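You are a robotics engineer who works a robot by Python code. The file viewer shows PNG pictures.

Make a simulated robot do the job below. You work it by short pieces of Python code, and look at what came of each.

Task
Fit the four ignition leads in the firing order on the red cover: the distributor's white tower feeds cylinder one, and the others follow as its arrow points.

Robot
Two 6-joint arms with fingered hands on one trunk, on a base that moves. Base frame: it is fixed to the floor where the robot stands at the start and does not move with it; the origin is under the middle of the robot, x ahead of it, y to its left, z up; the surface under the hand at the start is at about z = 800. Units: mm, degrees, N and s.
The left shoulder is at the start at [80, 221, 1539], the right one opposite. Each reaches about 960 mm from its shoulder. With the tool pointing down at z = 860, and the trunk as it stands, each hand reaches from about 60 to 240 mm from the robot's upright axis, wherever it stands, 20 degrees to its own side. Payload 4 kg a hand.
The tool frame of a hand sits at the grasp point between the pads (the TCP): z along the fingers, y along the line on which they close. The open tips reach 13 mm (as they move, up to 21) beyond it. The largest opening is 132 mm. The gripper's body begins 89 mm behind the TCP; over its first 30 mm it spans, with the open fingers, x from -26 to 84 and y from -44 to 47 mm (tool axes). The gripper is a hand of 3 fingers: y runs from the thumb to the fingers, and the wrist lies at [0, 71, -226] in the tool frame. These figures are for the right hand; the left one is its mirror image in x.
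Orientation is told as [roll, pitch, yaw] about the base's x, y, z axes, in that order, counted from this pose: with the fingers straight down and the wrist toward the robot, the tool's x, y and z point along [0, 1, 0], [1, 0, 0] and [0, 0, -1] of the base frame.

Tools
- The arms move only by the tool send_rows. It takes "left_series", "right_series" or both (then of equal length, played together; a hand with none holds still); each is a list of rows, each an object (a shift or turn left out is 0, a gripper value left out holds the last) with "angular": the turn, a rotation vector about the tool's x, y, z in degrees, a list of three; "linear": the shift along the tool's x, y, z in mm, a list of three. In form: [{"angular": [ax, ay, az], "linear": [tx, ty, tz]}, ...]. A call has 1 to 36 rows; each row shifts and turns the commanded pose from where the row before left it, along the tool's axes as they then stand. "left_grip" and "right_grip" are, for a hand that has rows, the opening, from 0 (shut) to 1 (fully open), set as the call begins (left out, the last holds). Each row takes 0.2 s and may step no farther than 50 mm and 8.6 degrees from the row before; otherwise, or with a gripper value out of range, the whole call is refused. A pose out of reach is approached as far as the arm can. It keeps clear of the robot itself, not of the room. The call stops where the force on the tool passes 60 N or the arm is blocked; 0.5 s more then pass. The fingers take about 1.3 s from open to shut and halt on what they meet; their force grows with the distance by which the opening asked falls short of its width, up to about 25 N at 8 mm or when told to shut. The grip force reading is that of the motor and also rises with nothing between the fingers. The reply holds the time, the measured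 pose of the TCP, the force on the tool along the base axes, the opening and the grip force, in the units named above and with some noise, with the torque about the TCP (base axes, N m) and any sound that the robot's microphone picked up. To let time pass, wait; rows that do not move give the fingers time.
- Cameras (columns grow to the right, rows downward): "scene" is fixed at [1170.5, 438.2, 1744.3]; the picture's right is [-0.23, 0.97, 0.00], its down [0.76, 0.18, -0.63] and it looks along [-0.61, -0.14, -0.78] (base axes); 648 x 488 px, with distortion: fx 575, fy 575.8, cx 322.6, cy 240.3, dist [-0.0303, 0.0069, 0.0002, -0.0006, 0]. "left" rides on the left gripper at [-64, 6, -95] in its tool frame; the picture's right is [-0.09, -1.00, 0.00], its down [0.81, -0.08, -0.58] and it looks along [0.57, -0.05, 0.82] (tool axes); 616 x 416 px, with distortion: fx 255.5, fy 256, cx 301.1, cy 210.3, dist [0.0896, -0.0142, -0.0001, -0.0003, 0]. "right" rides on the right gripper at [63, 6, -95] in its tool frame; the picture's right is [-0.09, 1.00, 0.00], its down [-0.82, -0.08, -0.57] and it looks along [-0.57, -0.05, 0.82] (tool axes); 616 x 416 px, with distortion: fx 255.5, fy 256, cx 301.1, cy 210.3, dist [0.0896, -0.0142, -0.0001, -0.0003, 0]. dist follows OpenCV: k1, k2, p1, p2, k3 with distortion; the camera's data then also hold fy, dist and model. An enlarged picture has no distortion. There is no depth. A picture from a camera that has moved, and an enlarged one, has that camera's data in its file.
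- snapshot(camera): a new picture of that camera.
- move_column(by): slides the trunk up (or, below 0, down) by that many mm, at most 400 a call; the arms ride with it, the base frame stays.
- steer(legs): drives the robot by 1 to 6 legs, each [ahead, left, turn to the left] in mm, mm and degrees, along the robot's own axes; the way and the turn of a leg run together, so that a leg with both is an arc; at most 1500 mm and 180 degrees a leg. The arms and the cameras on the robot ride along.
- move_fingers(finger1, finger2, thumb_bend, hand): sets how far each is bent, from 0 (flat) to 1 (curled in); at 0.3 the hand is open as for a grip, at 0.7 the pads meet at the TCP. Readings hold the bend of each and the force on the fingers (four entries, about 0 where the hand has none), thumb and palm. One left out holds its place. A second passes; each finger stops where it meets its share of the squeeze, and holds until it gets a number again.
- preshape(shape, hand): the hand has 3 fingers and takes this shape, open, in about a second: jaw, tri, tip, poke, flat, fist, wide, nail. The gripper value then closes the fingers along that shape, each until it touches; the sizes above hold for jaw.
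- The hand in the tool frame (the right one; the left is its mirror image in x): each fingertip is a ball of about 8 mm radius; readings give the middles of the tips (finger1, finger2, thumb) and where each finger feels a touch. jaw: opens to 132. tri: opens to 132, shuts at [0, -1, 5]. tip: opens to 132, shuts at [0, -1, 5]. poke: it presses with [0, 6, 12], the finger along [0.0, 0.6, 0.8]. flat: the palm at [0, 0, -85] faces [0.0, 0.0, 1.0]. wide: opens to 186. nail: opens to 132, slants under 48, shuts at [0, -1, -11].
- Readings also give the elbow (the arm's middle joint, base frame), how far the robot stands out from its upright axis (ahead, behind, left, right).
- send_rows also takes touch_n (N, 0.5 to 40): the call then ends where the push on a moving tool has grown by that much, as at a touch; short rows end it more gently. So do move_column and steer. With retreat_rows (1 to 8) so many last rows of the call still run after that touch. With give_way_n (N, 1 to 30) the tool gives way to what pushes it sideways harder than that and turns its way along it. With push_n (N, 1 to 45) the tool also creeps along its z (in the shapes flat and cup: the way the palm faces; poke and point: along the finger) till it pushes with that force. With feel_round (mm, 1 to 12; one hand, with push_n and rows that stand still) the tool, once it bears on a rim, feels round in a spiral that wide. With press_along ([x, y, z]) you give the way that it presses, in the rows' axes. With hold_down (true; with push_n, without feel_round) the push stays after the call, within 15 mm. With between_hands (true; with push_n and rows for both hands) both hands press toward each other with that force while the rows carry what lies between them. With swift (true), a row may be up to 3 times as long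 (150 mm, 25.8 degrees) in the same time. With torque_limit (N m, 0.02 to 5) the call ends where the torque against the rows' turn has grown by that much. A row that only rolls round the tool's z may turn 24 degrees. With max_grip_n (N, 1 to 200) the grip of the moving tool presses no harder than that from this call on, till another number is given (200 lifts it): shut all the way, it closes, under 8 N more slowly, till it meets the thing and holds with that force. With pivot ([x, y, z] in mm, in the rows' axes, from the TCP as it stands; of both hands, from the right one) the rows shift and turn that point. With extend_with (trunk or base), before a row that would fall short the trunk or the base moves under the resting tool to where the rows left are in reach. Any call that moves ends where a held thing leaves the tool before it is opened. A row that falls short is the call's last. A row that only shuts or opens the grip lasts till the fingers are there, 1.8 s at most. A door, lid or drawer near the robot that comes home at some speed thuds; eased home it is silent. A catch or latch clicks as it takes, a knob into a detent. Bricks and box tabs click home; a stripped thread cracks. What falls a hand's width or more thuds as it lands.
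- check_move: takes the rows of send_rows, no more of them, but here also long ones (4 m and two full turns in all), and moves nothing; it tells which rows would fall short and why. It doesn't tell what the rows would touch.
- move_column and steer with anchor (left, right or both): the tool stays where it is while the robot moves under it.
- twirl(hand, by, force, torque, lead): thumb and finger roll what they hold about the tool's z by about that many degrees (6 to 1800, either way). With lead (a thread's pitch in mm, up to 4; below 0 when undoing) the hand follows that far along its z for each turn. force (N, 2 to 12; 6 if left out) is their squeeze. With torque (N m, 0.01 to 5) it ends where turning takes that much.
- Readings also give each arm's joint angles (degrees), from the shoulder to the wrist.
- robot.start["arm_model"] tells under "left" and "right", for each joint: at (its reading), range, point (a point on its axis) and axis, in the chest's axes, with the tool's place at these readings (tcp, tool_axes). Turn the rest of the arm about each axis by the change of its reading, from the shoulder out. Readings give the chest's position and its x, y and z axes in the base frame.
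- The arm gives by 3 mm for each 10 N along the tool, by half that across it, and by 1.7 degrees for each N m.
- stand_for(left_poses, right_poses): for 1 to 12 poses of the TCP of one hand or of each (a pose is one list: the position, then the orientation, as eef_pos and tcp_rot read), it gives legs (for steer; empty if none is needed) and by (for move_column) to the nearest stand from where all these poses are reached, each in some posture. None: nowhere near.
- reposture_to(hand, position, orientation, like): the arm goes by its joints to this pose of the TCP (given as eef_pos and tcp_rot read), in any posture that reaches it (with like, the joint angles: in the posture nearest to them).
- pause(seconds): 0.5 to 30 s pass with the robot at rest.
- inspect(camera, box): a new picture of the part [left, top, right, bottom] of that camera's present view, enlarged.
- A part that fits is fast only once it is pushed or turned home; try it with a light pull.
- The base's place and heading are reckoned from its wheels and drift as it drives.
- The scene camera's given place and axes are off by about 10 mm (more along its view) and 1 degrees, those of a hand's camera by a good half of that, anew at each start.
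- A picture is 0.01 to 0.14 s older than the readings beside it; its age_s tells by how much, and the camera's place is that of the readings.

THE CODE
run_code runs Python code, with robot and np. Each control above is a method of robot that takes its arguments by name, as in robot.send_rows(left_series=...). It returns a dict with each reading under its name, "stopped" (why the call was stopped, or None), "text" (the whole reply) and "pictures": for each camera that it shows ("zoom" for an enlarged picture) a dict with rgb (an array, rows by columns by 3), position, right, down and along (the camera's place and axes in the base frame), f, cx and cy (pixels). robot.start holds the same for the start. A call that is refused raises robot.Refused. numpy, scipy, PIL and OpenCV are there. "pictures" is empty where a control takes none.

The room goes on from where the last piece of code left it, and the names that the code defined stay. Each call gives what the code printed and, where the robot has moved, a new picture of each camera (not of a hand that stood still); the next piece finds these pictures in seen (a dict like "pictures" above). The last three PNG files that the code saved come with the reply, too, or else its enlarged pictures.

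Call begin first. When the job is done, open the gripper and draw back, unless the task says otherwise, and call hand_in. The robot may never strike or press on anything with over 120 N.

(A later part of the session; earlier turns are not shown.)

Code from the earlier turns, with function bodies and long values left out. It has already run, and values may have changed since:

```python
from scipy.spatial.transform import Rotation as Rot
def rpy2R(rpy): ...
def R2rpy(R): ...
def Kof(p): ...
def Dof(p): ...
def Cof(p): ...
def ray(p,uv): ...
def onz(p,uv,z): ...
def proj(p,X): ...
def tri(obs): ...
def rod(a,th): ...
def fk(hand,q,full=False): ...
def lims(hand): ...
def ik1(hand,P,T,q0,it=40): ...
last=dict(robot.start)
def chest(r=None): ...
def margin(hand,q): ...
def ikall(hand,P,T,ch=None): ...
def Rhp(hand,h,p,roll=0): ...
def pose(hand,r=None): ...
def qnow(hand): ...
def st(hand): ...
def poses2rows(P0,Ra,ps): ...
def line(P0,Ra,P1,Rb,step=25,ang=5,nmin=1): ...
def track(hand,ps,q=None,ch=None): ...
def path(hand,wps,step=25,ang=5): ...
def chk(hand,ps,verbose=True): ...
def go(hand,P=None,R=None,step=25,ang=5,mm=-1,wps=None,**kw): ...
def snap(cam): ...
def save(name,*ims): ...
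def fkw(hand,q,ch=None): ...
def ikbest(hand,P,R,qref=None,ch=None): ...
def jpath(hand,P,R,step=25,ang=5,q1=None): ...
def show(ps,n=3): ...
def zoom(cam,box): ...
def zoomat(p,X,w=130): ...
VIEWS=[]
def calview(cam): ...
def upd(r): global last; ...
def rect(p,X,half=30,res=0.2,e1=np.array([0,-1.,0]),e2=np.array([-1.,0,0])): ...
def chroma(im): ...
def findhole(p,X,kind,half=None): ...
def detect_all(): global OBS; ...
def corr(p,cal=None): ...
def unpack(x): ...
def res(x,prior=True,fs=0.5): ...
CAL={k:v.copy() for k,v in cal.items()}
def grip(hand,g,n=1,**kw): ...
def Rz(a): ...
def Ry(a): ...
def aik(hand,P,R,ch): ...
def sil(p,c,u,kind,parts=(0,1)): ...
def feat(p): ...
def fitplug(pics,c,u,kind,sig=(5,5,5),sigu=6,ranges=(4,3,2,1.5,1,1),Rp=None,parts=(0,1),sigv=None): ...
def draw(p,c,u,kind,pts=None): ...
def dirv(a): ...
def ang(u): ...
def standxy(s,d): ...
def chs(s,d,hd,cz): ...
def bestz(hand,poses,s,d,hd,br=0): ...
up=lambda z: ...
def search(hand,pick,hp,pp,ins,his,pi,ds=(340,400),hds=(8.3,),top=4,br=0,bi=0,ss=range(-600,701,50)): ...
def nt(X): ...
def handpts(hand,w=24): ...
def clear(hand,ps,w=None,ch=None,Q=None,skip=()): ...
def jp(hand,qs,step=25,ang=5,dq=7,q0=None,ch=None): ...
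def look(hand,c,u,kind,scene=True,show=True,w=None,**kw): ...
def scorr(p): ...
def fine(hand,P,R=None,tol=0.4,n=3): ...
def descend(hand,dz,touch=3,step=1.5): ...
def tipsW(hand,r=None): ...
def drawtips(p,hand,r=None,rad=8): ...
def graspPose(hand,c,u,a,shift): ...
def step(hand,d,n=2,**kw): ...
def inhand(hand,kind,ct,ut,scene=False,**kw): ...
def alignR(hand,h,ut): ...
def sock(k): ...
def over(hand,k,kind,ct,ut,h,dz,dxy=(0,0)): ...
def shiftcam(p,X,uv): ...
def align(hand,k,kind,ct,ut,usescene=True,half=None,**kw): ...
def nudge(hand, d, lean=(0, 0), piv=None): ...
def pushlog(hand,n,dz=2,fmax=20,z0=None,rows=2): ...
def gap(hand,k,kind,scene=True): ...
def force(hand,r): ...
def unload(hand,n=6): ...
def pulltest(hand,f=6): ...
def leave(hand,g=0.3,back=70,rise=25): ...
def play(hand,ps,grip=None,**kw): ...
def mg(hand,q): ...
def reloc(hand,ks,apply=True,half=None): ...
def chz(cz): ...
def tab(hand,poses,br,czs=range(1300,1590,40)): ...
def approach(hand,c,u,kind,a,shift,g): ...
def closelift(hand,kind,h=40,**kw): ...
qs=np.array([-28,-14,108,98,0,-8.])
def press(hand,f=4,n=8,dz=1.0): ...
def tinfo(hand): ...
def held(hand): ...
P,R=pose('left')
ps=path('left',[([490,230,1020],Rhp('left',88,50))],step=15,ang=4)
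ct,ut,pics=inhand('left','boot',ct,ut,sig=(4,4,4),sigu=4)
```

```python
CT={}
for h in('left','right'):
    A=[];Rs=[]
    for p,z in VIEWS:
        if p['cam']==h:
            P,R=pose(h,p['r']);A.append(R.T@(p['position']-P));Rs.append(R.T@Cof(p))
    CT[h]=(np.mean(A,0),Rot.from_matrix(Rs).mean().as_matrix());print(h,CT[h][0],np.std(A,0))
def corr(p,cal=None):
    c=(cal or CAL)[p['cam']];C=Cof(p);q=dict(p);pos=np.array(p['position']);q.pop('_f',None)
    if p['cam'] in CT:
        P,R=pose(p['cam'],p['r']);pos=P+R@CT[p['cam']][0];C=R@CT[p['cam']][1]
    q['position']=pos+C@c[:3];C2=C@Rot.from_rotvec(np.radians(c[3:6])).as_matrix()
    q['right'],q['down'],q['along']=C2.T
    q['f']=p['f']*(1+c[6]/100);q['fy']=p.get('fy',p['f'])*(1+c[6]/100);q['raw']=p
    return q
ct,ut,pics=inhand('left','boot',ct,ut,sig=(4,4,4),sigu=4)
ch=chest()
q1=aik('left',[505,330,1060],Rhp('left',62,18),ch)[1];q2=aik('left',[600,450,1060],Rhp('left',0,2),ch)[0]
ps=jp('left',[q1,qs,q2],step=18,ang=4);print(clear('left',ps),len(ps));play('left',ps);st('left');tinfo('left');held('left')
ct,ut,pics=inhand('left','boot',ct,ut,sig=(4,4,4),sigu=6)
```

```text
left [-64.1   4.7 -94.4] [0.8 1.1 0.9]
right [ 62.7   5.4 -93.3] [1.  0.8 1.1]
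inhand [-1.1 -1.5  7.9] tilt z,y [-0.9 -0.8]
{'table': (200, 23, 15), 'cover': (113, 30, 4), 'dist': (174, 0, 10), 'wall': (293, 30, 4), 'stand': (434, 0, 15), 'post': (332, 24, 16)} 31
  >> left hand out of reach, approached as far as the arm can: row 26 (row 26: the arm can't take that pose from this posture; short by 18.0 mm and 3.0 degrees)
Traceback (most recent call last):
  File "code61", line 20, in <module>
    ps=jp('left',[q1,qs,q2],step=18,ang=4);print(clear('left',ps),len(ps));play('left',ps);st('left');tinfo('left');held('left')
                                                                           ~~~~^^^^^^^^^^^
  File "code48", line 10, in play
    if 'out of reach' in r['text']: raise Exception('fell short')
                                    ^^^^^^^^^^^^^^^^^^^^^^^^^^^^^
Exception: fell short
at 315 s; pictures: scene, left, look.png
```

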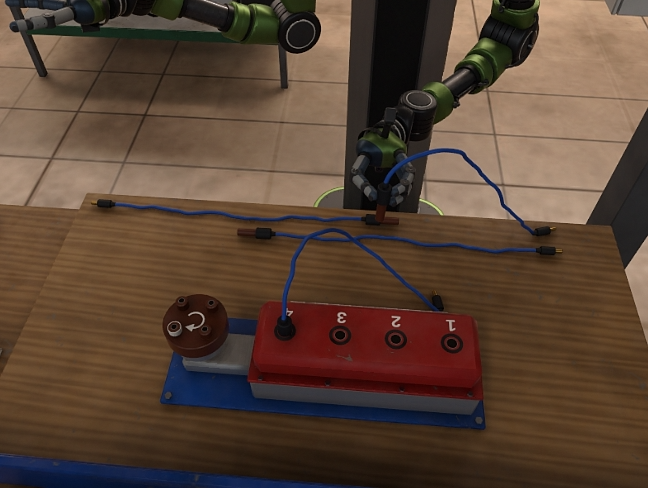

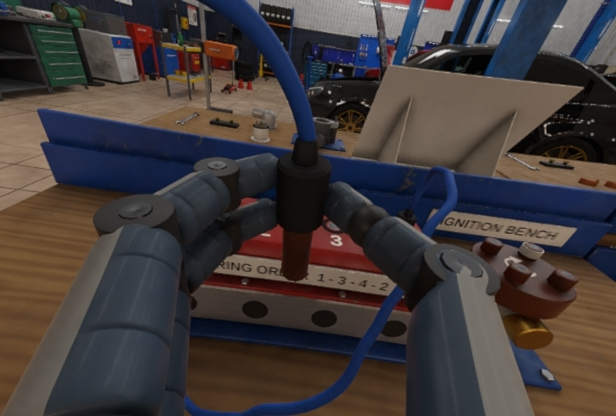

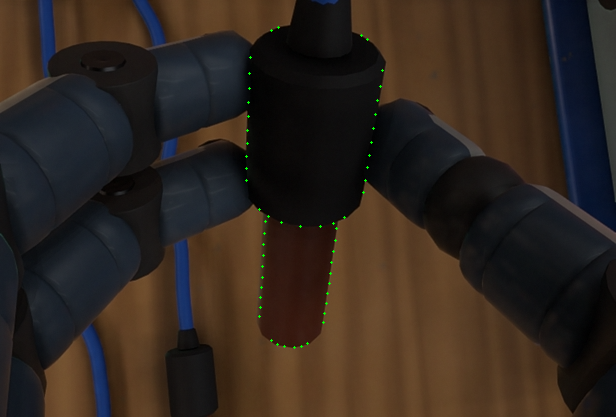

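```python
CT['left']=(np.array([-64,6,-95.]),CT['left'][1]);CT['right']=(np.array([63,6,-95.]),CT['right'][1])
st('left');tinfo('left');print(aik('left',*pose('left'),chest()))
ct,ut,pics=inhand('left','boot',ct,ut,sig=(4,4,4),sigu=6)
```

```text
left P [ 525.3  388.6 1071.3] rpy [-93.4   2.2 101.5] F [-0.5, -0.4, -0.6] w 18.3 ff 12.3 q [-28.5 -14.3 108.4  91.3   0.2  -1.8] t 314.9
 w 18.3 tips [[-11.5, 16.6, 5.3], [12.2, 16.0, 4.7], [0.5, -18.0, 4.5]] touch [[-12.2, 10.3, 5.6], [10.2, 9.4, 4.5], [0.3, -11.8, 4.1]] ff [ 5.9  4.8 10.6] F [-0.5, -0.4, -0.6]
[array([-27.9, -14. , 108. , 105.5,  -0.6, -15.9]), array([-27.9, -14. , 108. , -74.5,   0.6, 164.1])]
inhand [-2.5 -0.1  6.1] tilt z,y [-0.7 -0.9]
at 315 s; pictures: look.png
```

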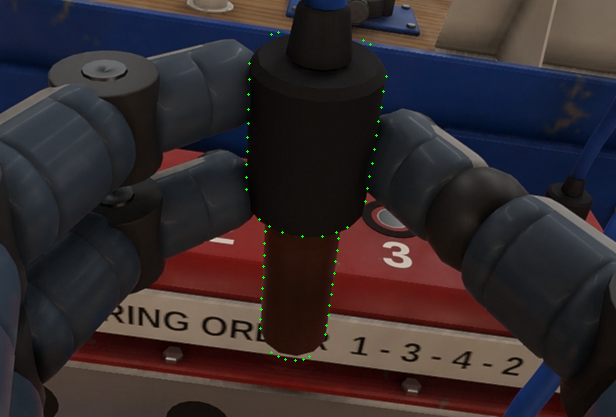

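```python
def jgo(hand,q):
    P,R=fkw(hand,np.array(q,float));like=np.insert(np.array(q,float),2,0).tolist()
    return upd(robot.reposture_to(hand=hand,position=P.tolist(),orientation=R2rpy(R).tolist(),like=like))
r=jgo('left',q2);st('left');tinfo('left');held('left')
ct,ut,pics=inhand('left','boot',ct,ut,sig=(4,4,4),sigu=6)
```

```text
left P [ 601.6  450.7 1060.2] rpy [-88.4  -0.1  89.7] F [0.0, 0.0, -0.2] w 18.1 ff 12.0 q [ -4.6  -6.9 103.8  78.4 -36.4  14.3] t 316.8
 w 18.1 tips [[-11.5, 16.6, 5.3], [12.2, 16.0, 4.7], [0.5, -18.0, 4.5]] touch [[-12.2, 9.4, 4.6], [10.9, 10.2, 3.9], [-0.3, -11.6, 4.4]] ff [ 5.9  4.6 10.6] F [0.0, 0.0, -0.2]
inhand [-1.3 -0.2  7. ] tilt z,y [ 2.1 -1.2]
at 317 s; pictures: scene, left, look.png
```

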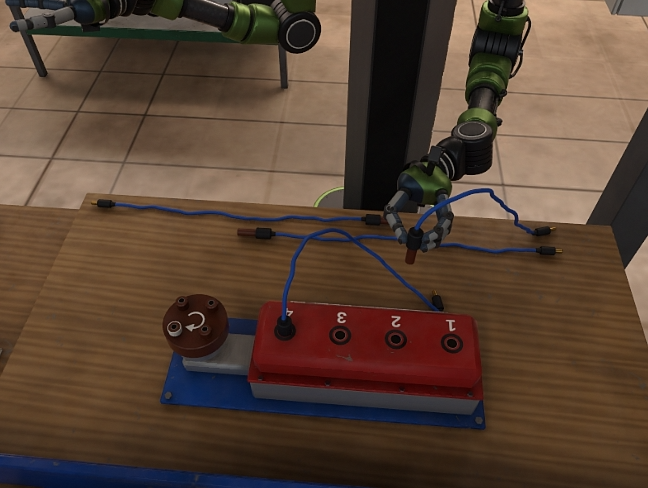

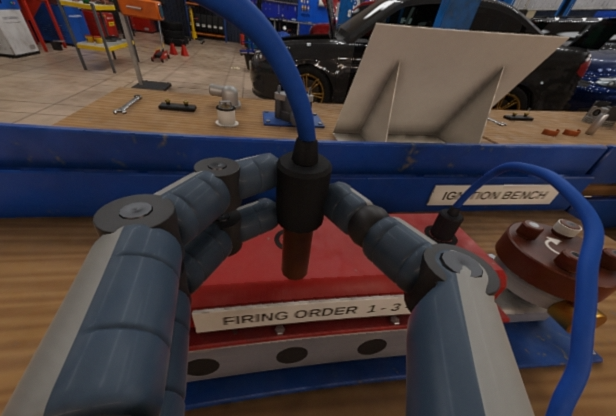

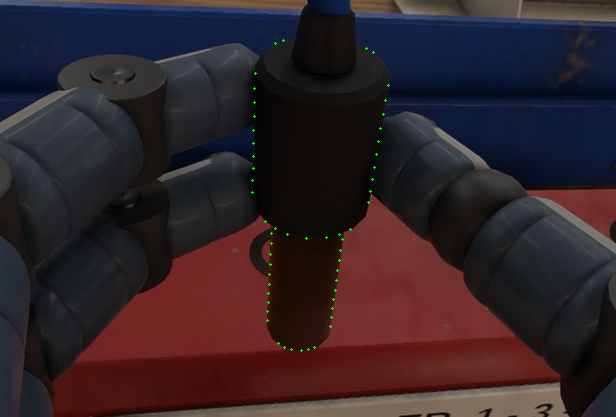

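```python
P,R=over('left','c2','boot',ct,ut,0,24);print(P)
ps=path('left',[(P+up(35),R),(P,R)],step=15);chk('left',ps);play('left',ps);upd(robot.pause(seconds=0.5));st('left');held('left')
ct,ut,pics=inhand('left','boot',ct,ut,sig=(4,4,4),sigu=6)
off,u2=align('left','c2','boot',ct,ut)
```

```text
[ 703.2  450.1 1013.4]
margin min 47 end 70 maxdq 4 qend [ -4.  10.  77.  90. -36.  -2.]
left P [ 703.2  448.8 1013.7] rpy [-87.8  -0.9  89.8] F [0.2, 0.5, -0.2] w 18.1 ff 12.7 q [ -3.7   9.4  78.   89.9 -36.2  -0.8] t 320.0
inhand [-1.1 -0.3  7.4] tilt z,y [-0.1 -0.8]
hole seen at [ 1.9 -0.9  0. ] score 0.76 cam shift [-1.3  0.9 -0.9]
 hand only: tip [-3.4 -0.5 23.2] lean [-2.7  0.1]
 both: tip [-2.6 -0.7 25.5] lean [ 1.9 -0.2]
at 320 s; pictures: scene, left, look.png, align.png
```

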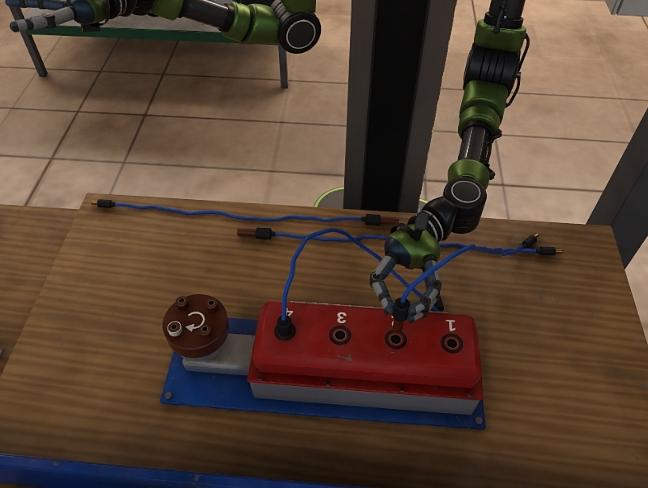

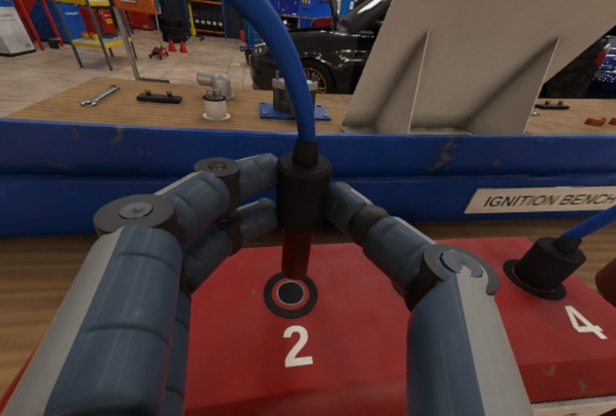

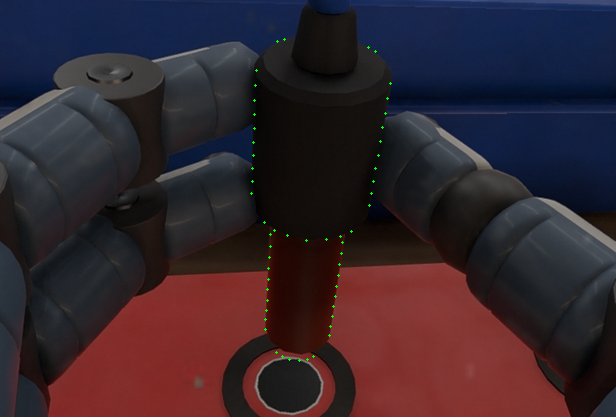

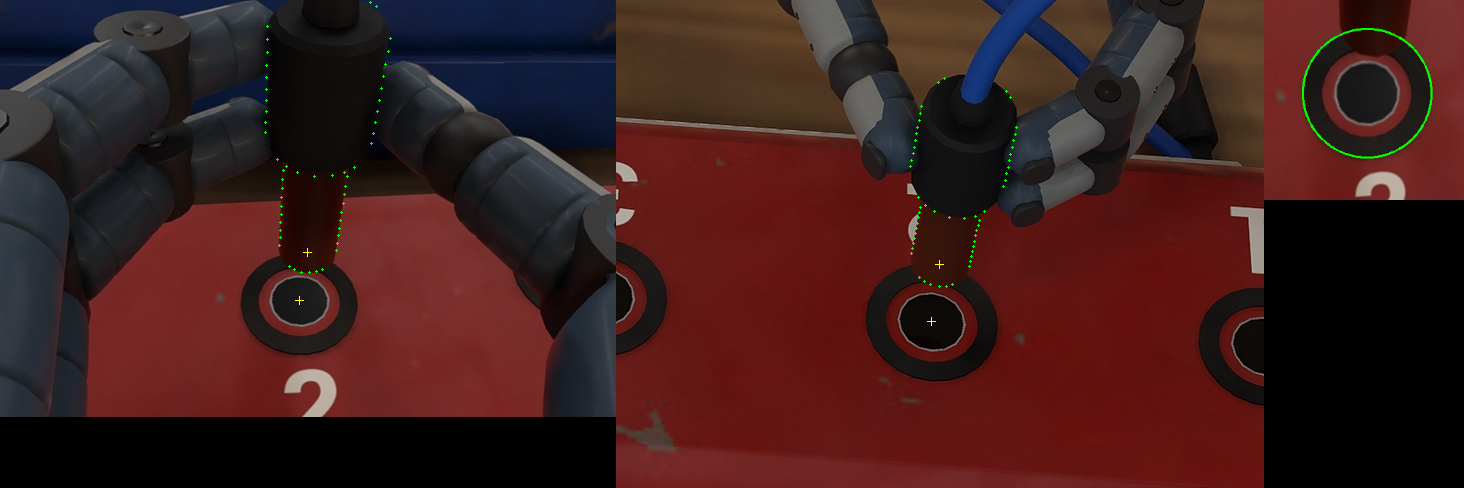

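```python
nudge('left',[2.6,0.7,-19],(1.2,-0.2),ct+ut*56);st('left')
z0=pose('left')[0][2]-6.5
r=descend('left',30,touch=7,step=2);st('left');print('depth',z0-pose('left')[0][2])
p=corr(snap('left'));s=scorr(snap('scene'));save('z',zoomat(p,sock('c2')+up(25),260),zoomat(s,sock('c2')+up(25),108))
```

```text
left P [704.5 451.  994.7] rpy [-86.8  -1.2  89.8] F [-0.3, 0.4, -0.5] w 17.7 ff 12.3 q [ -3.5  10.3  74.5  91.9 -36.4  -3.5] t 321.2
left P [705.  451.5 966.3] rpy [-86.8  -1.2  89.9] F [1.2, -0.6, 3.8] w 17.7 ff 12.1 q [ -3.5  11.8  67.4  99.7 -37.  -13.1] t 324.8
depth 21.90000000000009
at 325 s; pictures: scene, left, z.png
```

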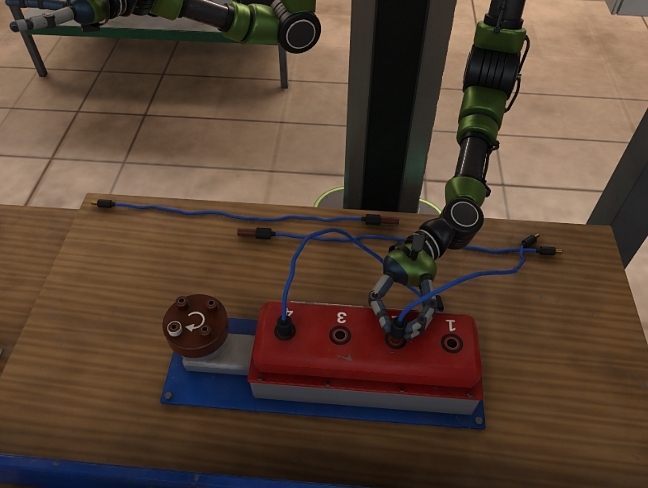

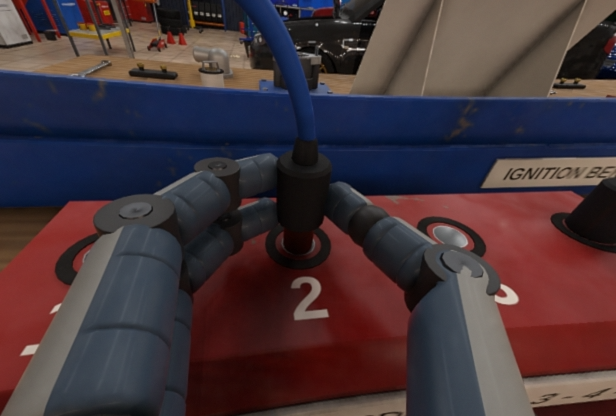

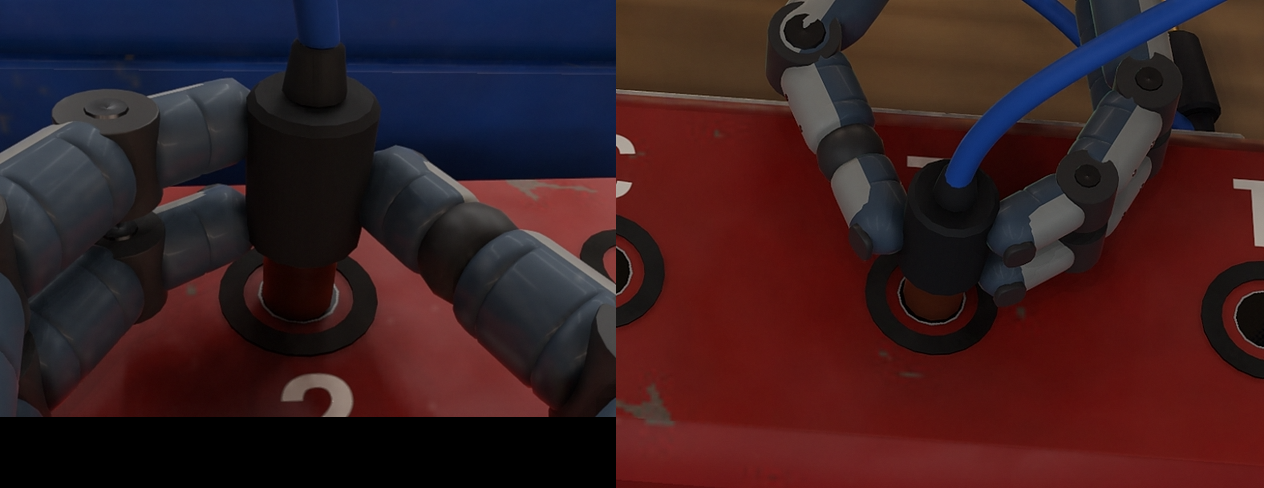

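```python
def regrip(hand,kind,ct,target,pitch,g=0.25):
    # plug now at ct (tool); put it at target (tool), with the hand pitched down by pitch
    unload(hand);P,R=pose(hand);cw=P+R@ct;h=ang(R[:,2])[0];R2=Rhp(hand,h,pitch)
    grip(hand,g,1);go(hand,cw-R2@np.array(target,float),R2,step=4,ang=2)
    grip(hand,0,1,max_grip_n=200);grip(hand,0,3);tinfo(hand)
ct,ut,pics=inhand('left','boot',ct,ut,sig=(3,3,3),sigu=3,parts=(0,))
regrip('left','boot',ct,[7,0,4],7)
ct2,ut2,pics=inhand('left','boot',np.array([7,0,4.]),np.array([1,0,.12]),sig=(3,3,3),sigu=1,parts=(0,))
z1=pose('left')[0][2]
r=pushlog('left',18,2.5,23,z1)
gap('left','c2','boot')
```

```text
inhand [-1.4 -0.4  7.8] tilt z,y [ 0.6 -0.9]
unloaded [ 0.2 -0.7  0.9] [706.4, 450.3, 967.0]
 w 17.2 tips [[-12.0, 13.6, 4.9], [12.0, 15.2, 5.2], [-0.2, -16.0, 2.6]] touch [[-11.1, 9.5, -0.8], [12.3, 11.2, 1.3], [1.5, -10.7, 0.4]] ff [ 8.8 11.2 21.7] F [5.5, -0.7, -0.7]
inhand [ 8.1  1.  -0.6] tilt z,y [ 6.8 -0.5]
0.3 [713.1 450. ] [ 5.1 -1.1  3.8] [0.1 0.2 0.7] [ 8.4 10.7 21.7]
0.5 [713.  449.9] [ 6.2 -0.9  7.2] [0.4 0.2 0.4] [ 8.9 11.  21.5]
-1.6 [714.4 448.8] [ 5.5  0.1 10.9] [0.2 0.2 0. ] [ 8.6 11.3 20.7]
-1.2 [714.7 448.7] [ 4.9 -0.  13.3] [0.3 0.3 0.2] [ 8.7 10.9 19.8]
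1.2 [715.8 449.6] [ 7.7 -0.7 16.4] [-0.2  0.4 -0.2] [ 8.5  9.3 19. ]
3.1 [717.4 449.5] [ 8.8 -1.1 17.9] [0.1 0.1 0.4] [ 8.3  9.1 18.8]
3.5 [716.6 448.3] [12.  -1.3 19.3] [0.1 0.5 0.1] [ 8.1  9.5 18.1]
6.4 [719.8 447.9] [14.7 -0.9 21.8] [0.2 0.7 0.7] [ 8.   9.3 17.8]
gap by scene 3.8
at 340 s; pictures: scene, left, look.png, gap.png
```

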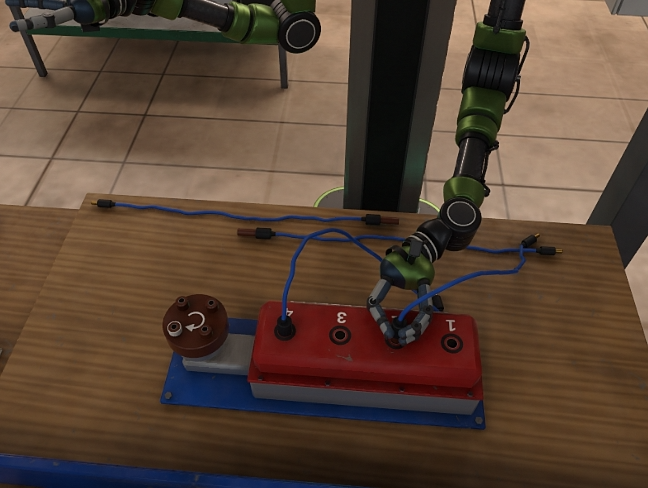

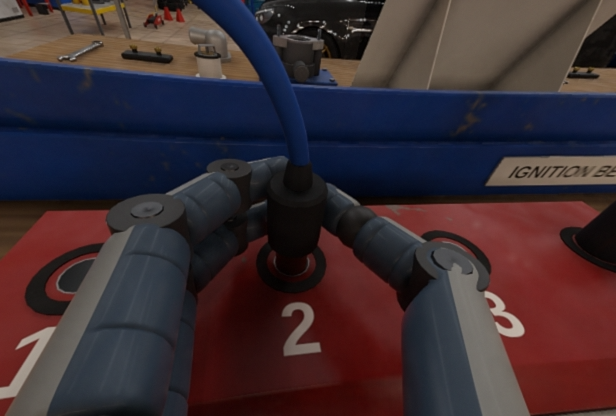

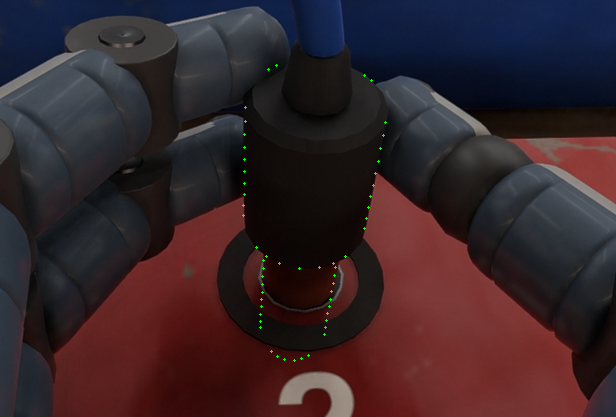

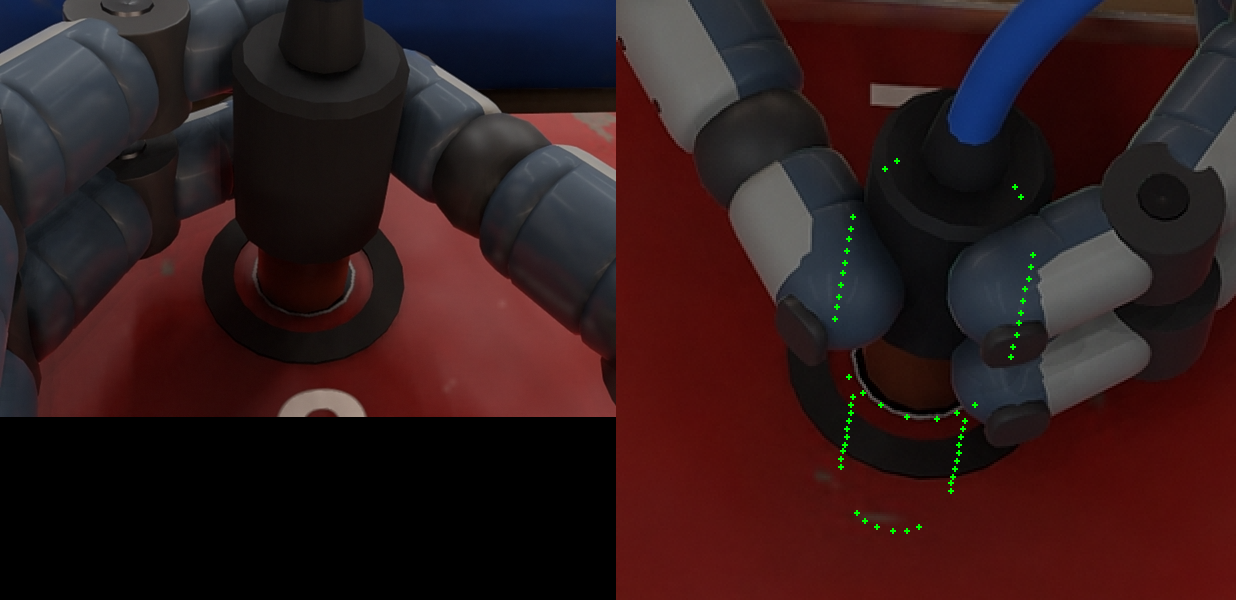

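```python
step('left',[0,0,8],1);step('left',[0,0,6],2);print(last['left_force'])
grip('left',0.26,1);step('left',[0,0,0],2);st('left')
R2=Rhp('left',0,7);go('left',[706.5,450,976],R2,step=4);fine('left',np.array([706.5,450,976]),R2,tol=1.2,n=2);st('left')
ct,ut,pics=inhand('left','boot',np.array([7,0,4.]),np.array([1,0,.12]),scene=False,sig=(4,4,4),sigu=5,parts=(0,))
s=scorr(snap('scene'));save('z',zoomat(s,sock('c2')+up(25),108))
```

```text
[16.6, -4.1, 0.0]
left P [719.3 450.2 969. ] rpy [-82.9  -0.2  90.1] F [1.1, 0.0, 0.7] w 34.7 ff 0.0 q [ -3.8  13.5  68.1  92.1 -35.9  -2.3] t 344.5
left P [706.7 449.2 975.8] rpy [-83.1  -0.3  90.1] F [-0.6, -0.3, 0.8] w 34.7 ff 0.2 q [ -3.8  10.9  72.7  89.8 -35.8   0.4] t 347.4
inhand [8.5 1.2 6.2] tilt z,y [ 8.7 -1.2]
at 347 s; pictures: scene, left, look.png, z.png
```

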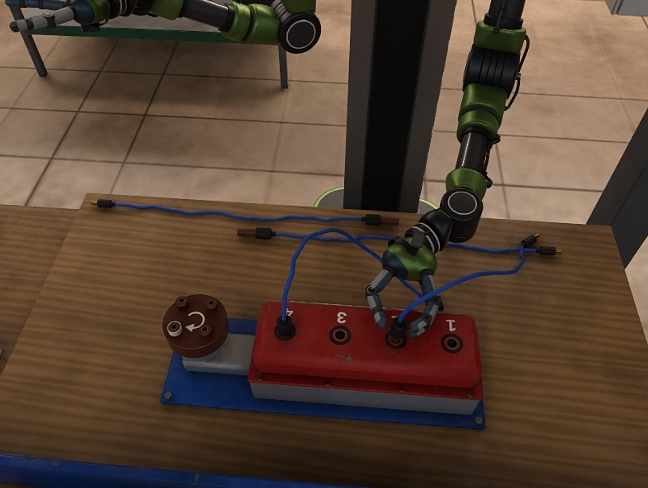

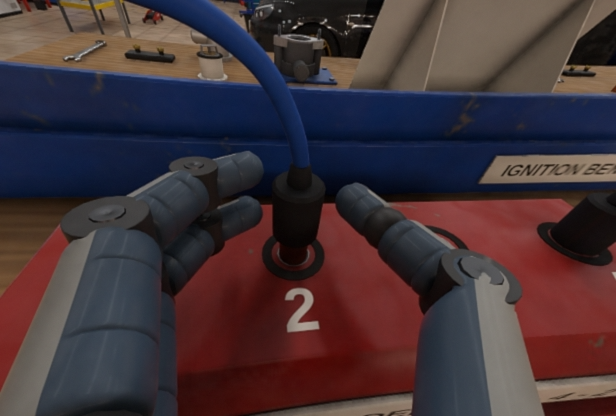

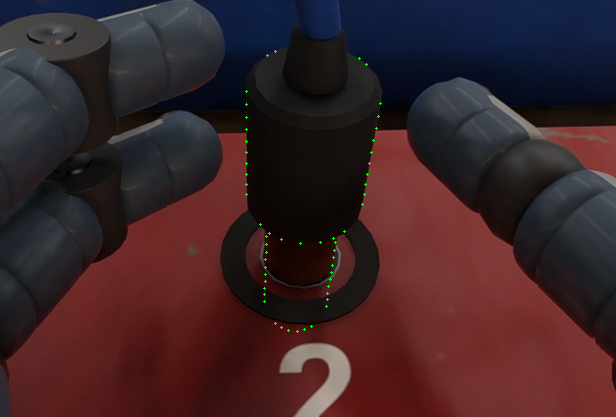

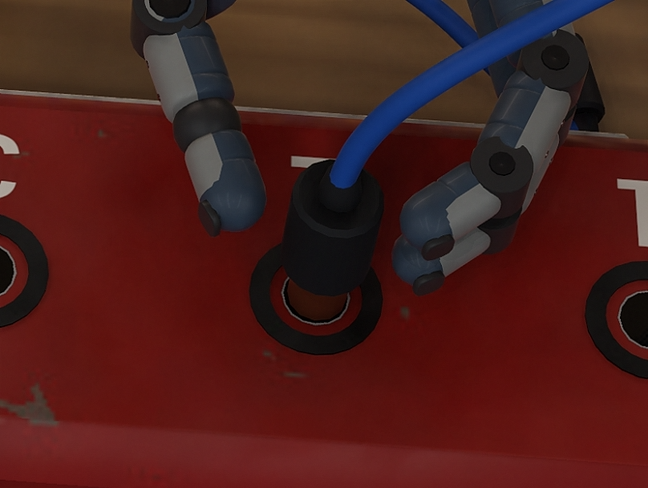

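```python
def pushlog(hand,n,dz=2,fmax=20,z0=None,rows=2,k=0.0):
    F=np.zeros(3)
    for i in range(n):
        r=step(hand,[k*F[0],k*F[1],-dz],rows);F=force(hand,r)
        print('%.1f'%((z0 or 0)-last[hand+'_eef_pos'][2]),np.array(last[hand+'_eef_pos'][:2]),F,np.array(last[hand+'_finger forces'])[[0,1,4]],last[hand+'_grip_width'])
        if np.linalg.norm(F)>fmax or r['stopped'] or np.linalg.norm(F[:2])>8:break
    return r
step('left',[0.3,1,-2.5],2)
grip('left',0,1,max_grip_n=200);grip('left',0,3);tinfo('left')
z1=pose('left')[0][2]
r=pushlog('left',18,2.5,23,z1);tinfo('left')
gap('left','c2','boot')
```

```text
w 19.1 tips [[-12.4, 15.4, 5.3], [11.8, 15.9, 5.2], [0.2, -17.4, 3.3]] touch [[-11.6, 10.9, 5.0], [10.8, 10.5, 3.0], [0.2, -11.2, 2.1]] ff [11.7 11.7 23.6] F [2.2, -0.3, 1.4]
0.1 [708.2 449.7] [ 2.6 -0.9  4.1] [11.6 11.3 24.1] 19.1
-0.6 [707.5 450.4] [ 1.7 -1.1  9. ] [11.8 11.5 25. ] 19.0
-0.3 [707.4 450.3] [ 2.3 -1.8 11.9] [11.7 11.5 24.9] 19.0
2.2 [707.1 449.3] [ 1.6 -1.6 14.9] [11.5 11.8 24.5] 19.0
2.6 [707. 450.] [ 1.4  0.1 16.9] [11.8 12.4 24. ] 19.0
7.3 [707.1 450.7] [ 2.  -0.7 14.9] [12.1 12.1 25. ] 18.8
10.0 [708.8 449.4] [ 1.6  0.5 13.4] [12.3 12.5 24.6] 18.8
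11.4 [705.2 450.1] [ 1.3 -0.5 13.8] [12.  11.9 24.9] 18.8
15.0 [708.6 450.5] [ 1.4 -1.1 14.3] [12.1 11.9 25.1] 18.8
  >> heard: snap
18.9 [707.7 451.2] [ 1.8 -0.5 14. ] [12.2 12.  24.6] 18.9
19.2 [707.9 451.3] [ 1.1 -0.5 16.9] [12.1 12.  24.9] 18.9
18.8 [708.4 450.6] [ 0.6 -0.2 20.2] [12.1 12.2 24.7] 18.9
19.0 [708.5 450.6] [ 0.3 -0.6 24.1] [12.  12.5 25. ] 18.9
 w 18.9 tips [[-12.4, 15.4, 5.3], [11.8, 15.9, 5.2], [0.2, -17.4, 3.3]] touch [[-12.4, 10.9, 5.3], [12.4, 11.9, 3.8], [0.3, -11.3, 3.1]] ff [12.  12.5 25. ] F [0.2, -0.8, 24.3]
gap by scene 0.3
at 360 s; pictures: scene, left, gap.png
```

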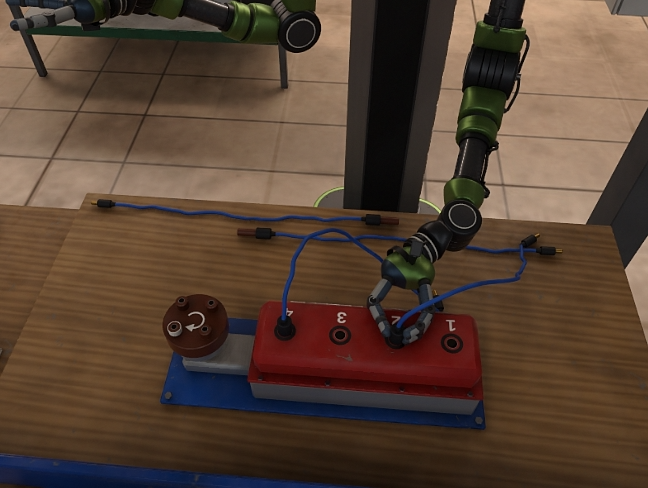

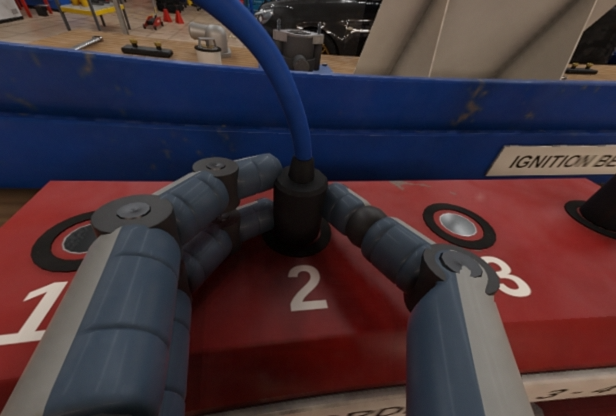

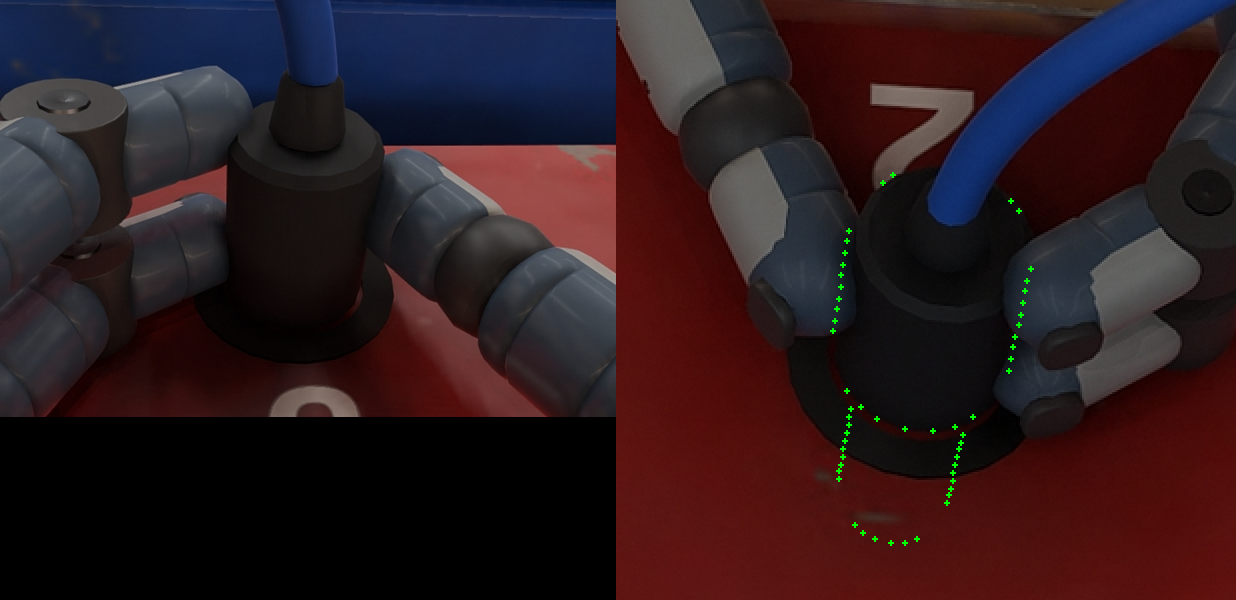

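```python
def unload(hand,n=6,stop=2.0):
    r=step(hand,[0,0,0],2)
    for i in range(n):
        F=force(hand,r)
        if np.linalg.norm(F)<stop:break
        r=step(hand,np.clip(F*np.array([0.25,0.25,0.5]),-8,8),3)
    print('unloaded',force(hand,r),last[hand+'_eef_pos'])
unload('left');leave('left');gap('left','c2','boot')
P,R=pose('left');go('left',wps=[([570,425,1000],Rhp('left',5,12)),([530,420,1060],Rhp('left',10,25))],step=15);st('left')
s=scorr(snap('scene'));save('z',zoom('scene',[400,190,600,340]),zoomat(s,[340,700,806],108))
```

```text
unloaded [ 0.2 -0.7 -0.2] [707.5, 449.5, 955.9]
gap by scene 0.2
left P [ 530.3  419.8 1059.4] rpy [-65.1   0.3 100.1] F [0.2, 0.2, 0.1] w 39.7 ff 0.2 q [-18.7 -11.7 123.   19.7 -42.   87.4] t 371.9
at 372 s; pictures: scene, left, gap.png, z.png
```

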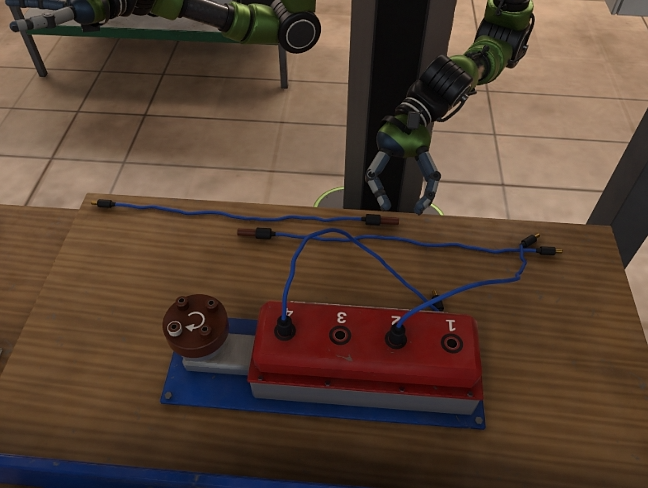

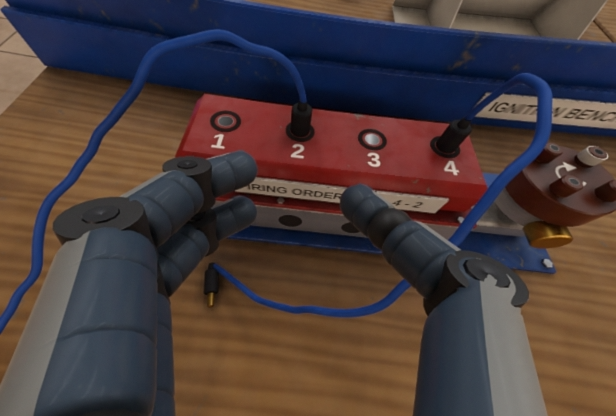

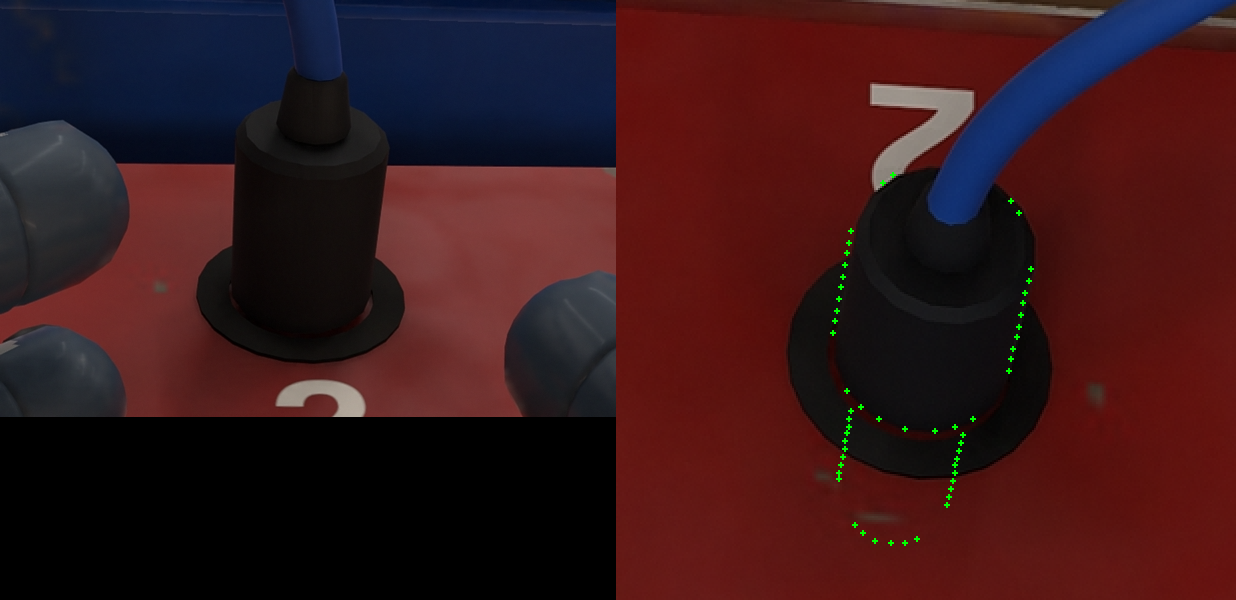

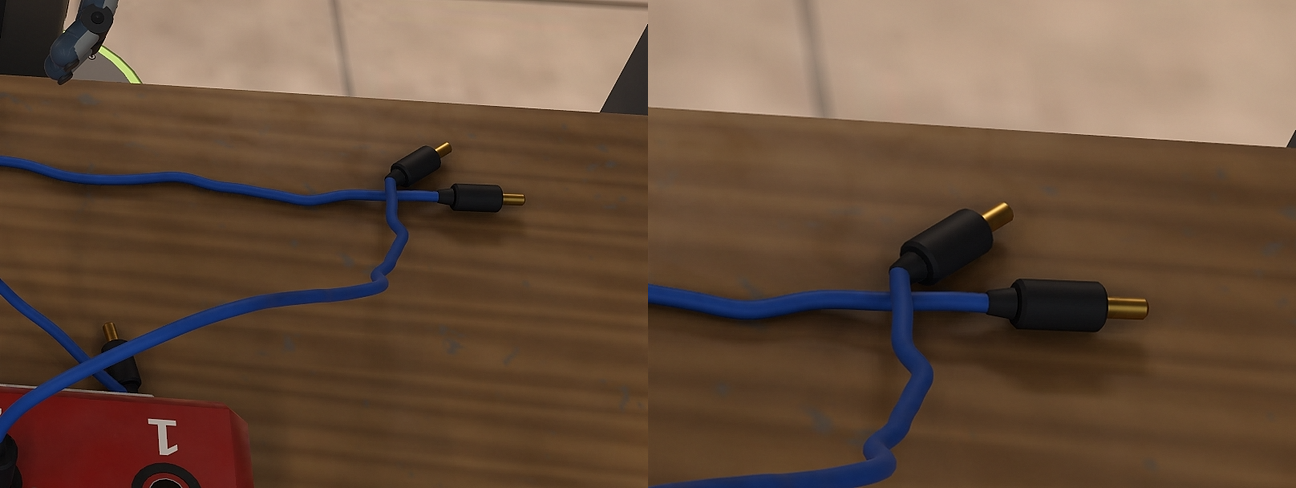

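```python
upd(robot.move_column(by=140));st('left')
tab('left',[([330,690,815],0,92),([330,690,900],0,92),([337,700,815],-45,92),([361,730,815],-80,92)],0,czs=[1540,1582])
ps=path('left',[([470,480,1120],Rhp('left',15,55)),([380,620,1020],Rhp('left',10,75)),([335,700,900],Rhp('left',0,85))]);chk('left',ps);print(clear('left',ps))
play('left',ps,grip=0.6);upd(robot.pause(seconds=0.5));st('left')
cB,uB,pics=look('left',[360,731,807],dirv(100),'pin',scene=False,sig=(6,6,1.5),sigu=10,ranges=(8,6,4,3,2,1,1),sigv=2);print(cB,ang(uB))
c,u,pics=look('left',[337,700,807],dirv(138),'pin',scene=True,sig=(6,6,1.5),sigu=10,ranges=(8,6,4,3,2,1,1),sigv=2);print(c,ang(u))
```

```text
left P [ 530.9  422.3 1199. ] rpy [-65.2   0.2 100.1] F [0.4, -0.5, -0.3] w 39.7 ff 0.0 q [-18.7 -11.7 123.1  19.7 -42.1  87.5] t 374.3
1540 [35, 2, 73, 32, -100, 54](15) [35, -2, 91, 34, -113, 63](2) [29, 8, 65, 10, -112, 18](2) [25, 14, 57, -12, -110, -14](5)
1582 [35, 5, 61, 31, -93, 50](22) [35, 0, 83, 33, -107, 59](8) [29, 12, 52, 9, -103, 16](12) [25, 19, 41, -11, -99, -12](15)
margin min 11 end 11 maxdq 5 qend [  39.   -2.   85.   34. -104.   52.]
{'table': (91, 21, 4), 'cover': (234, 9, 0), 'dist': (366, 0, 8), 'wall': (422, 0, 8), 'stand': (685, 0, 10), 'post': (296, 21, 18)}
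left P [336.4 699.  900.7] rpy [-5.  -0.1 90. ] F [0.3, 0.3, -0.7] w 78.8 ff 0.1 q [  38.5   -3.3   86.6   34.4 -104.7   52.5] t 379.7
[355.5 732.1 806.1] (np.float64(100.27989511541205), np.float64(-0.4332564076458999))
[334.9 693.5 798.9] (np.float64(136.62463903952792), np.float64(-2.9114040119333655))
at 380 s; pictures: scene, right, left, look.png
```

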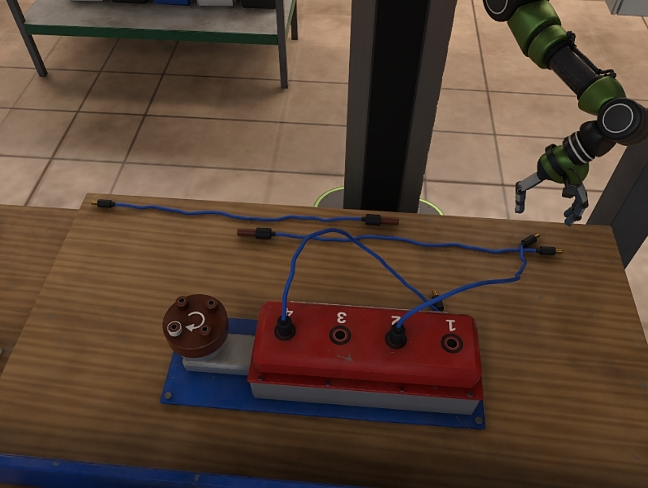

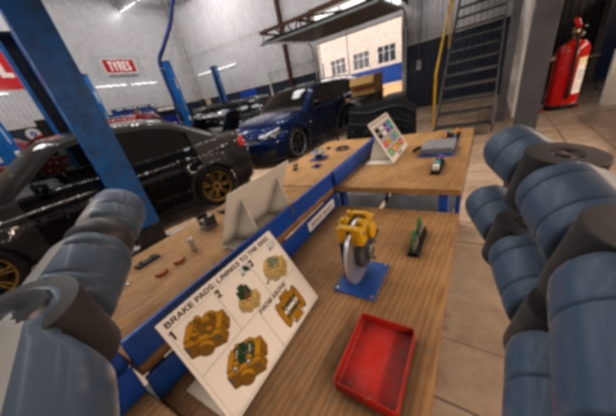

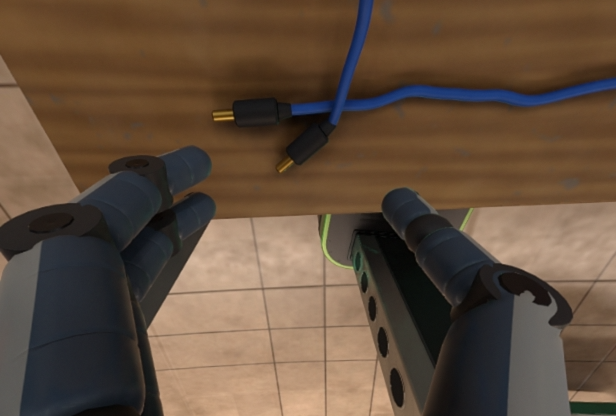

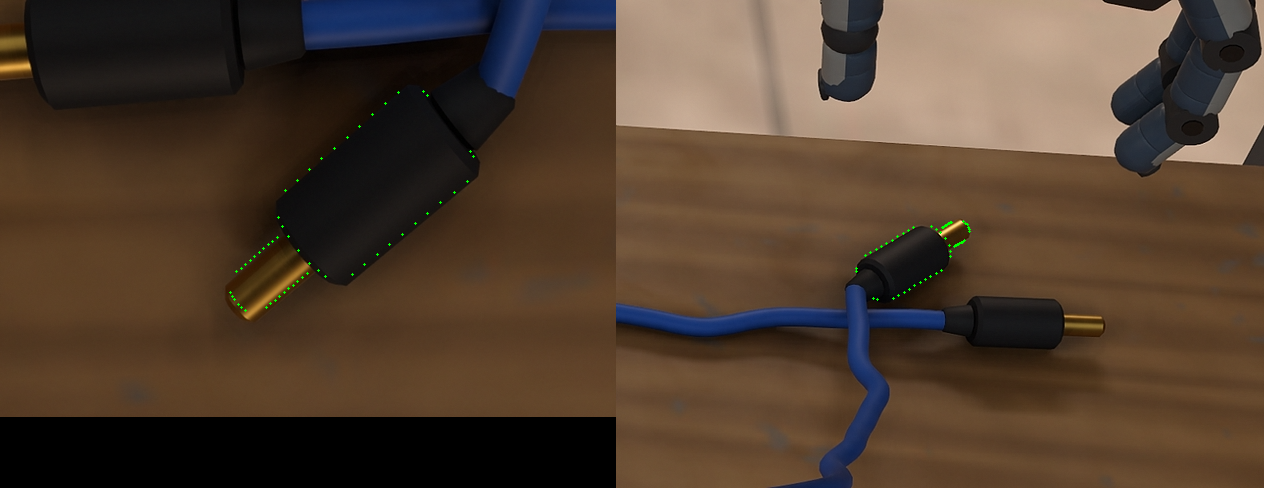

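```python
c,u,pics=look('left',[336,695,807],dirv(137),'pin',scene=False,sig=(6,6,1.5),sigu=10,ranges=(6,4,3,2,1,1),sigv=2);print(c,ang(u))
tail=c-24*u;R=Rhp('left',0,90)
S0_=np.array([tail[0]-35,tail[1]+25,819.]);print(S0_)
go('left',S0_+up(30),R,grip=0.3,step=12);descend('left',36,touch=3,step=3);step('left',[0,0,1.5],1);st('left')
a=corr(snap('left'))
P,R=pose('left');play('left',line(P,R,P+np.array([0,-36,0]),R,3),touch_n=5);st('left')
b=corr(snap('left'));save('z',a,b)
```

```text
[336.7 693.6 806.2] (np.float64(136.49511853060346), np.float64(-0.16081516487594094))
[319.1 702.  819. ]
left P [317.4 703.  815.6] rpy [ 0.1  0.1 90.1] F [-0.7, -0.6, 0.2] w 39.8 ff 0.0 q [ 38.8   2.4  65.1  30.3 -94.4  46.5] t 384.5
left P [317.5 666.1 814.5] rpy [ 0.1  0.1 90.1] F [0.0, 0.3, -0.7] w 39.9 ff 0.1 q [ 33.9  -1.   69.   32.4 -92.4  50.6] t 387.4
at 387 s; pictures: scene, left, look.png, z.png
```

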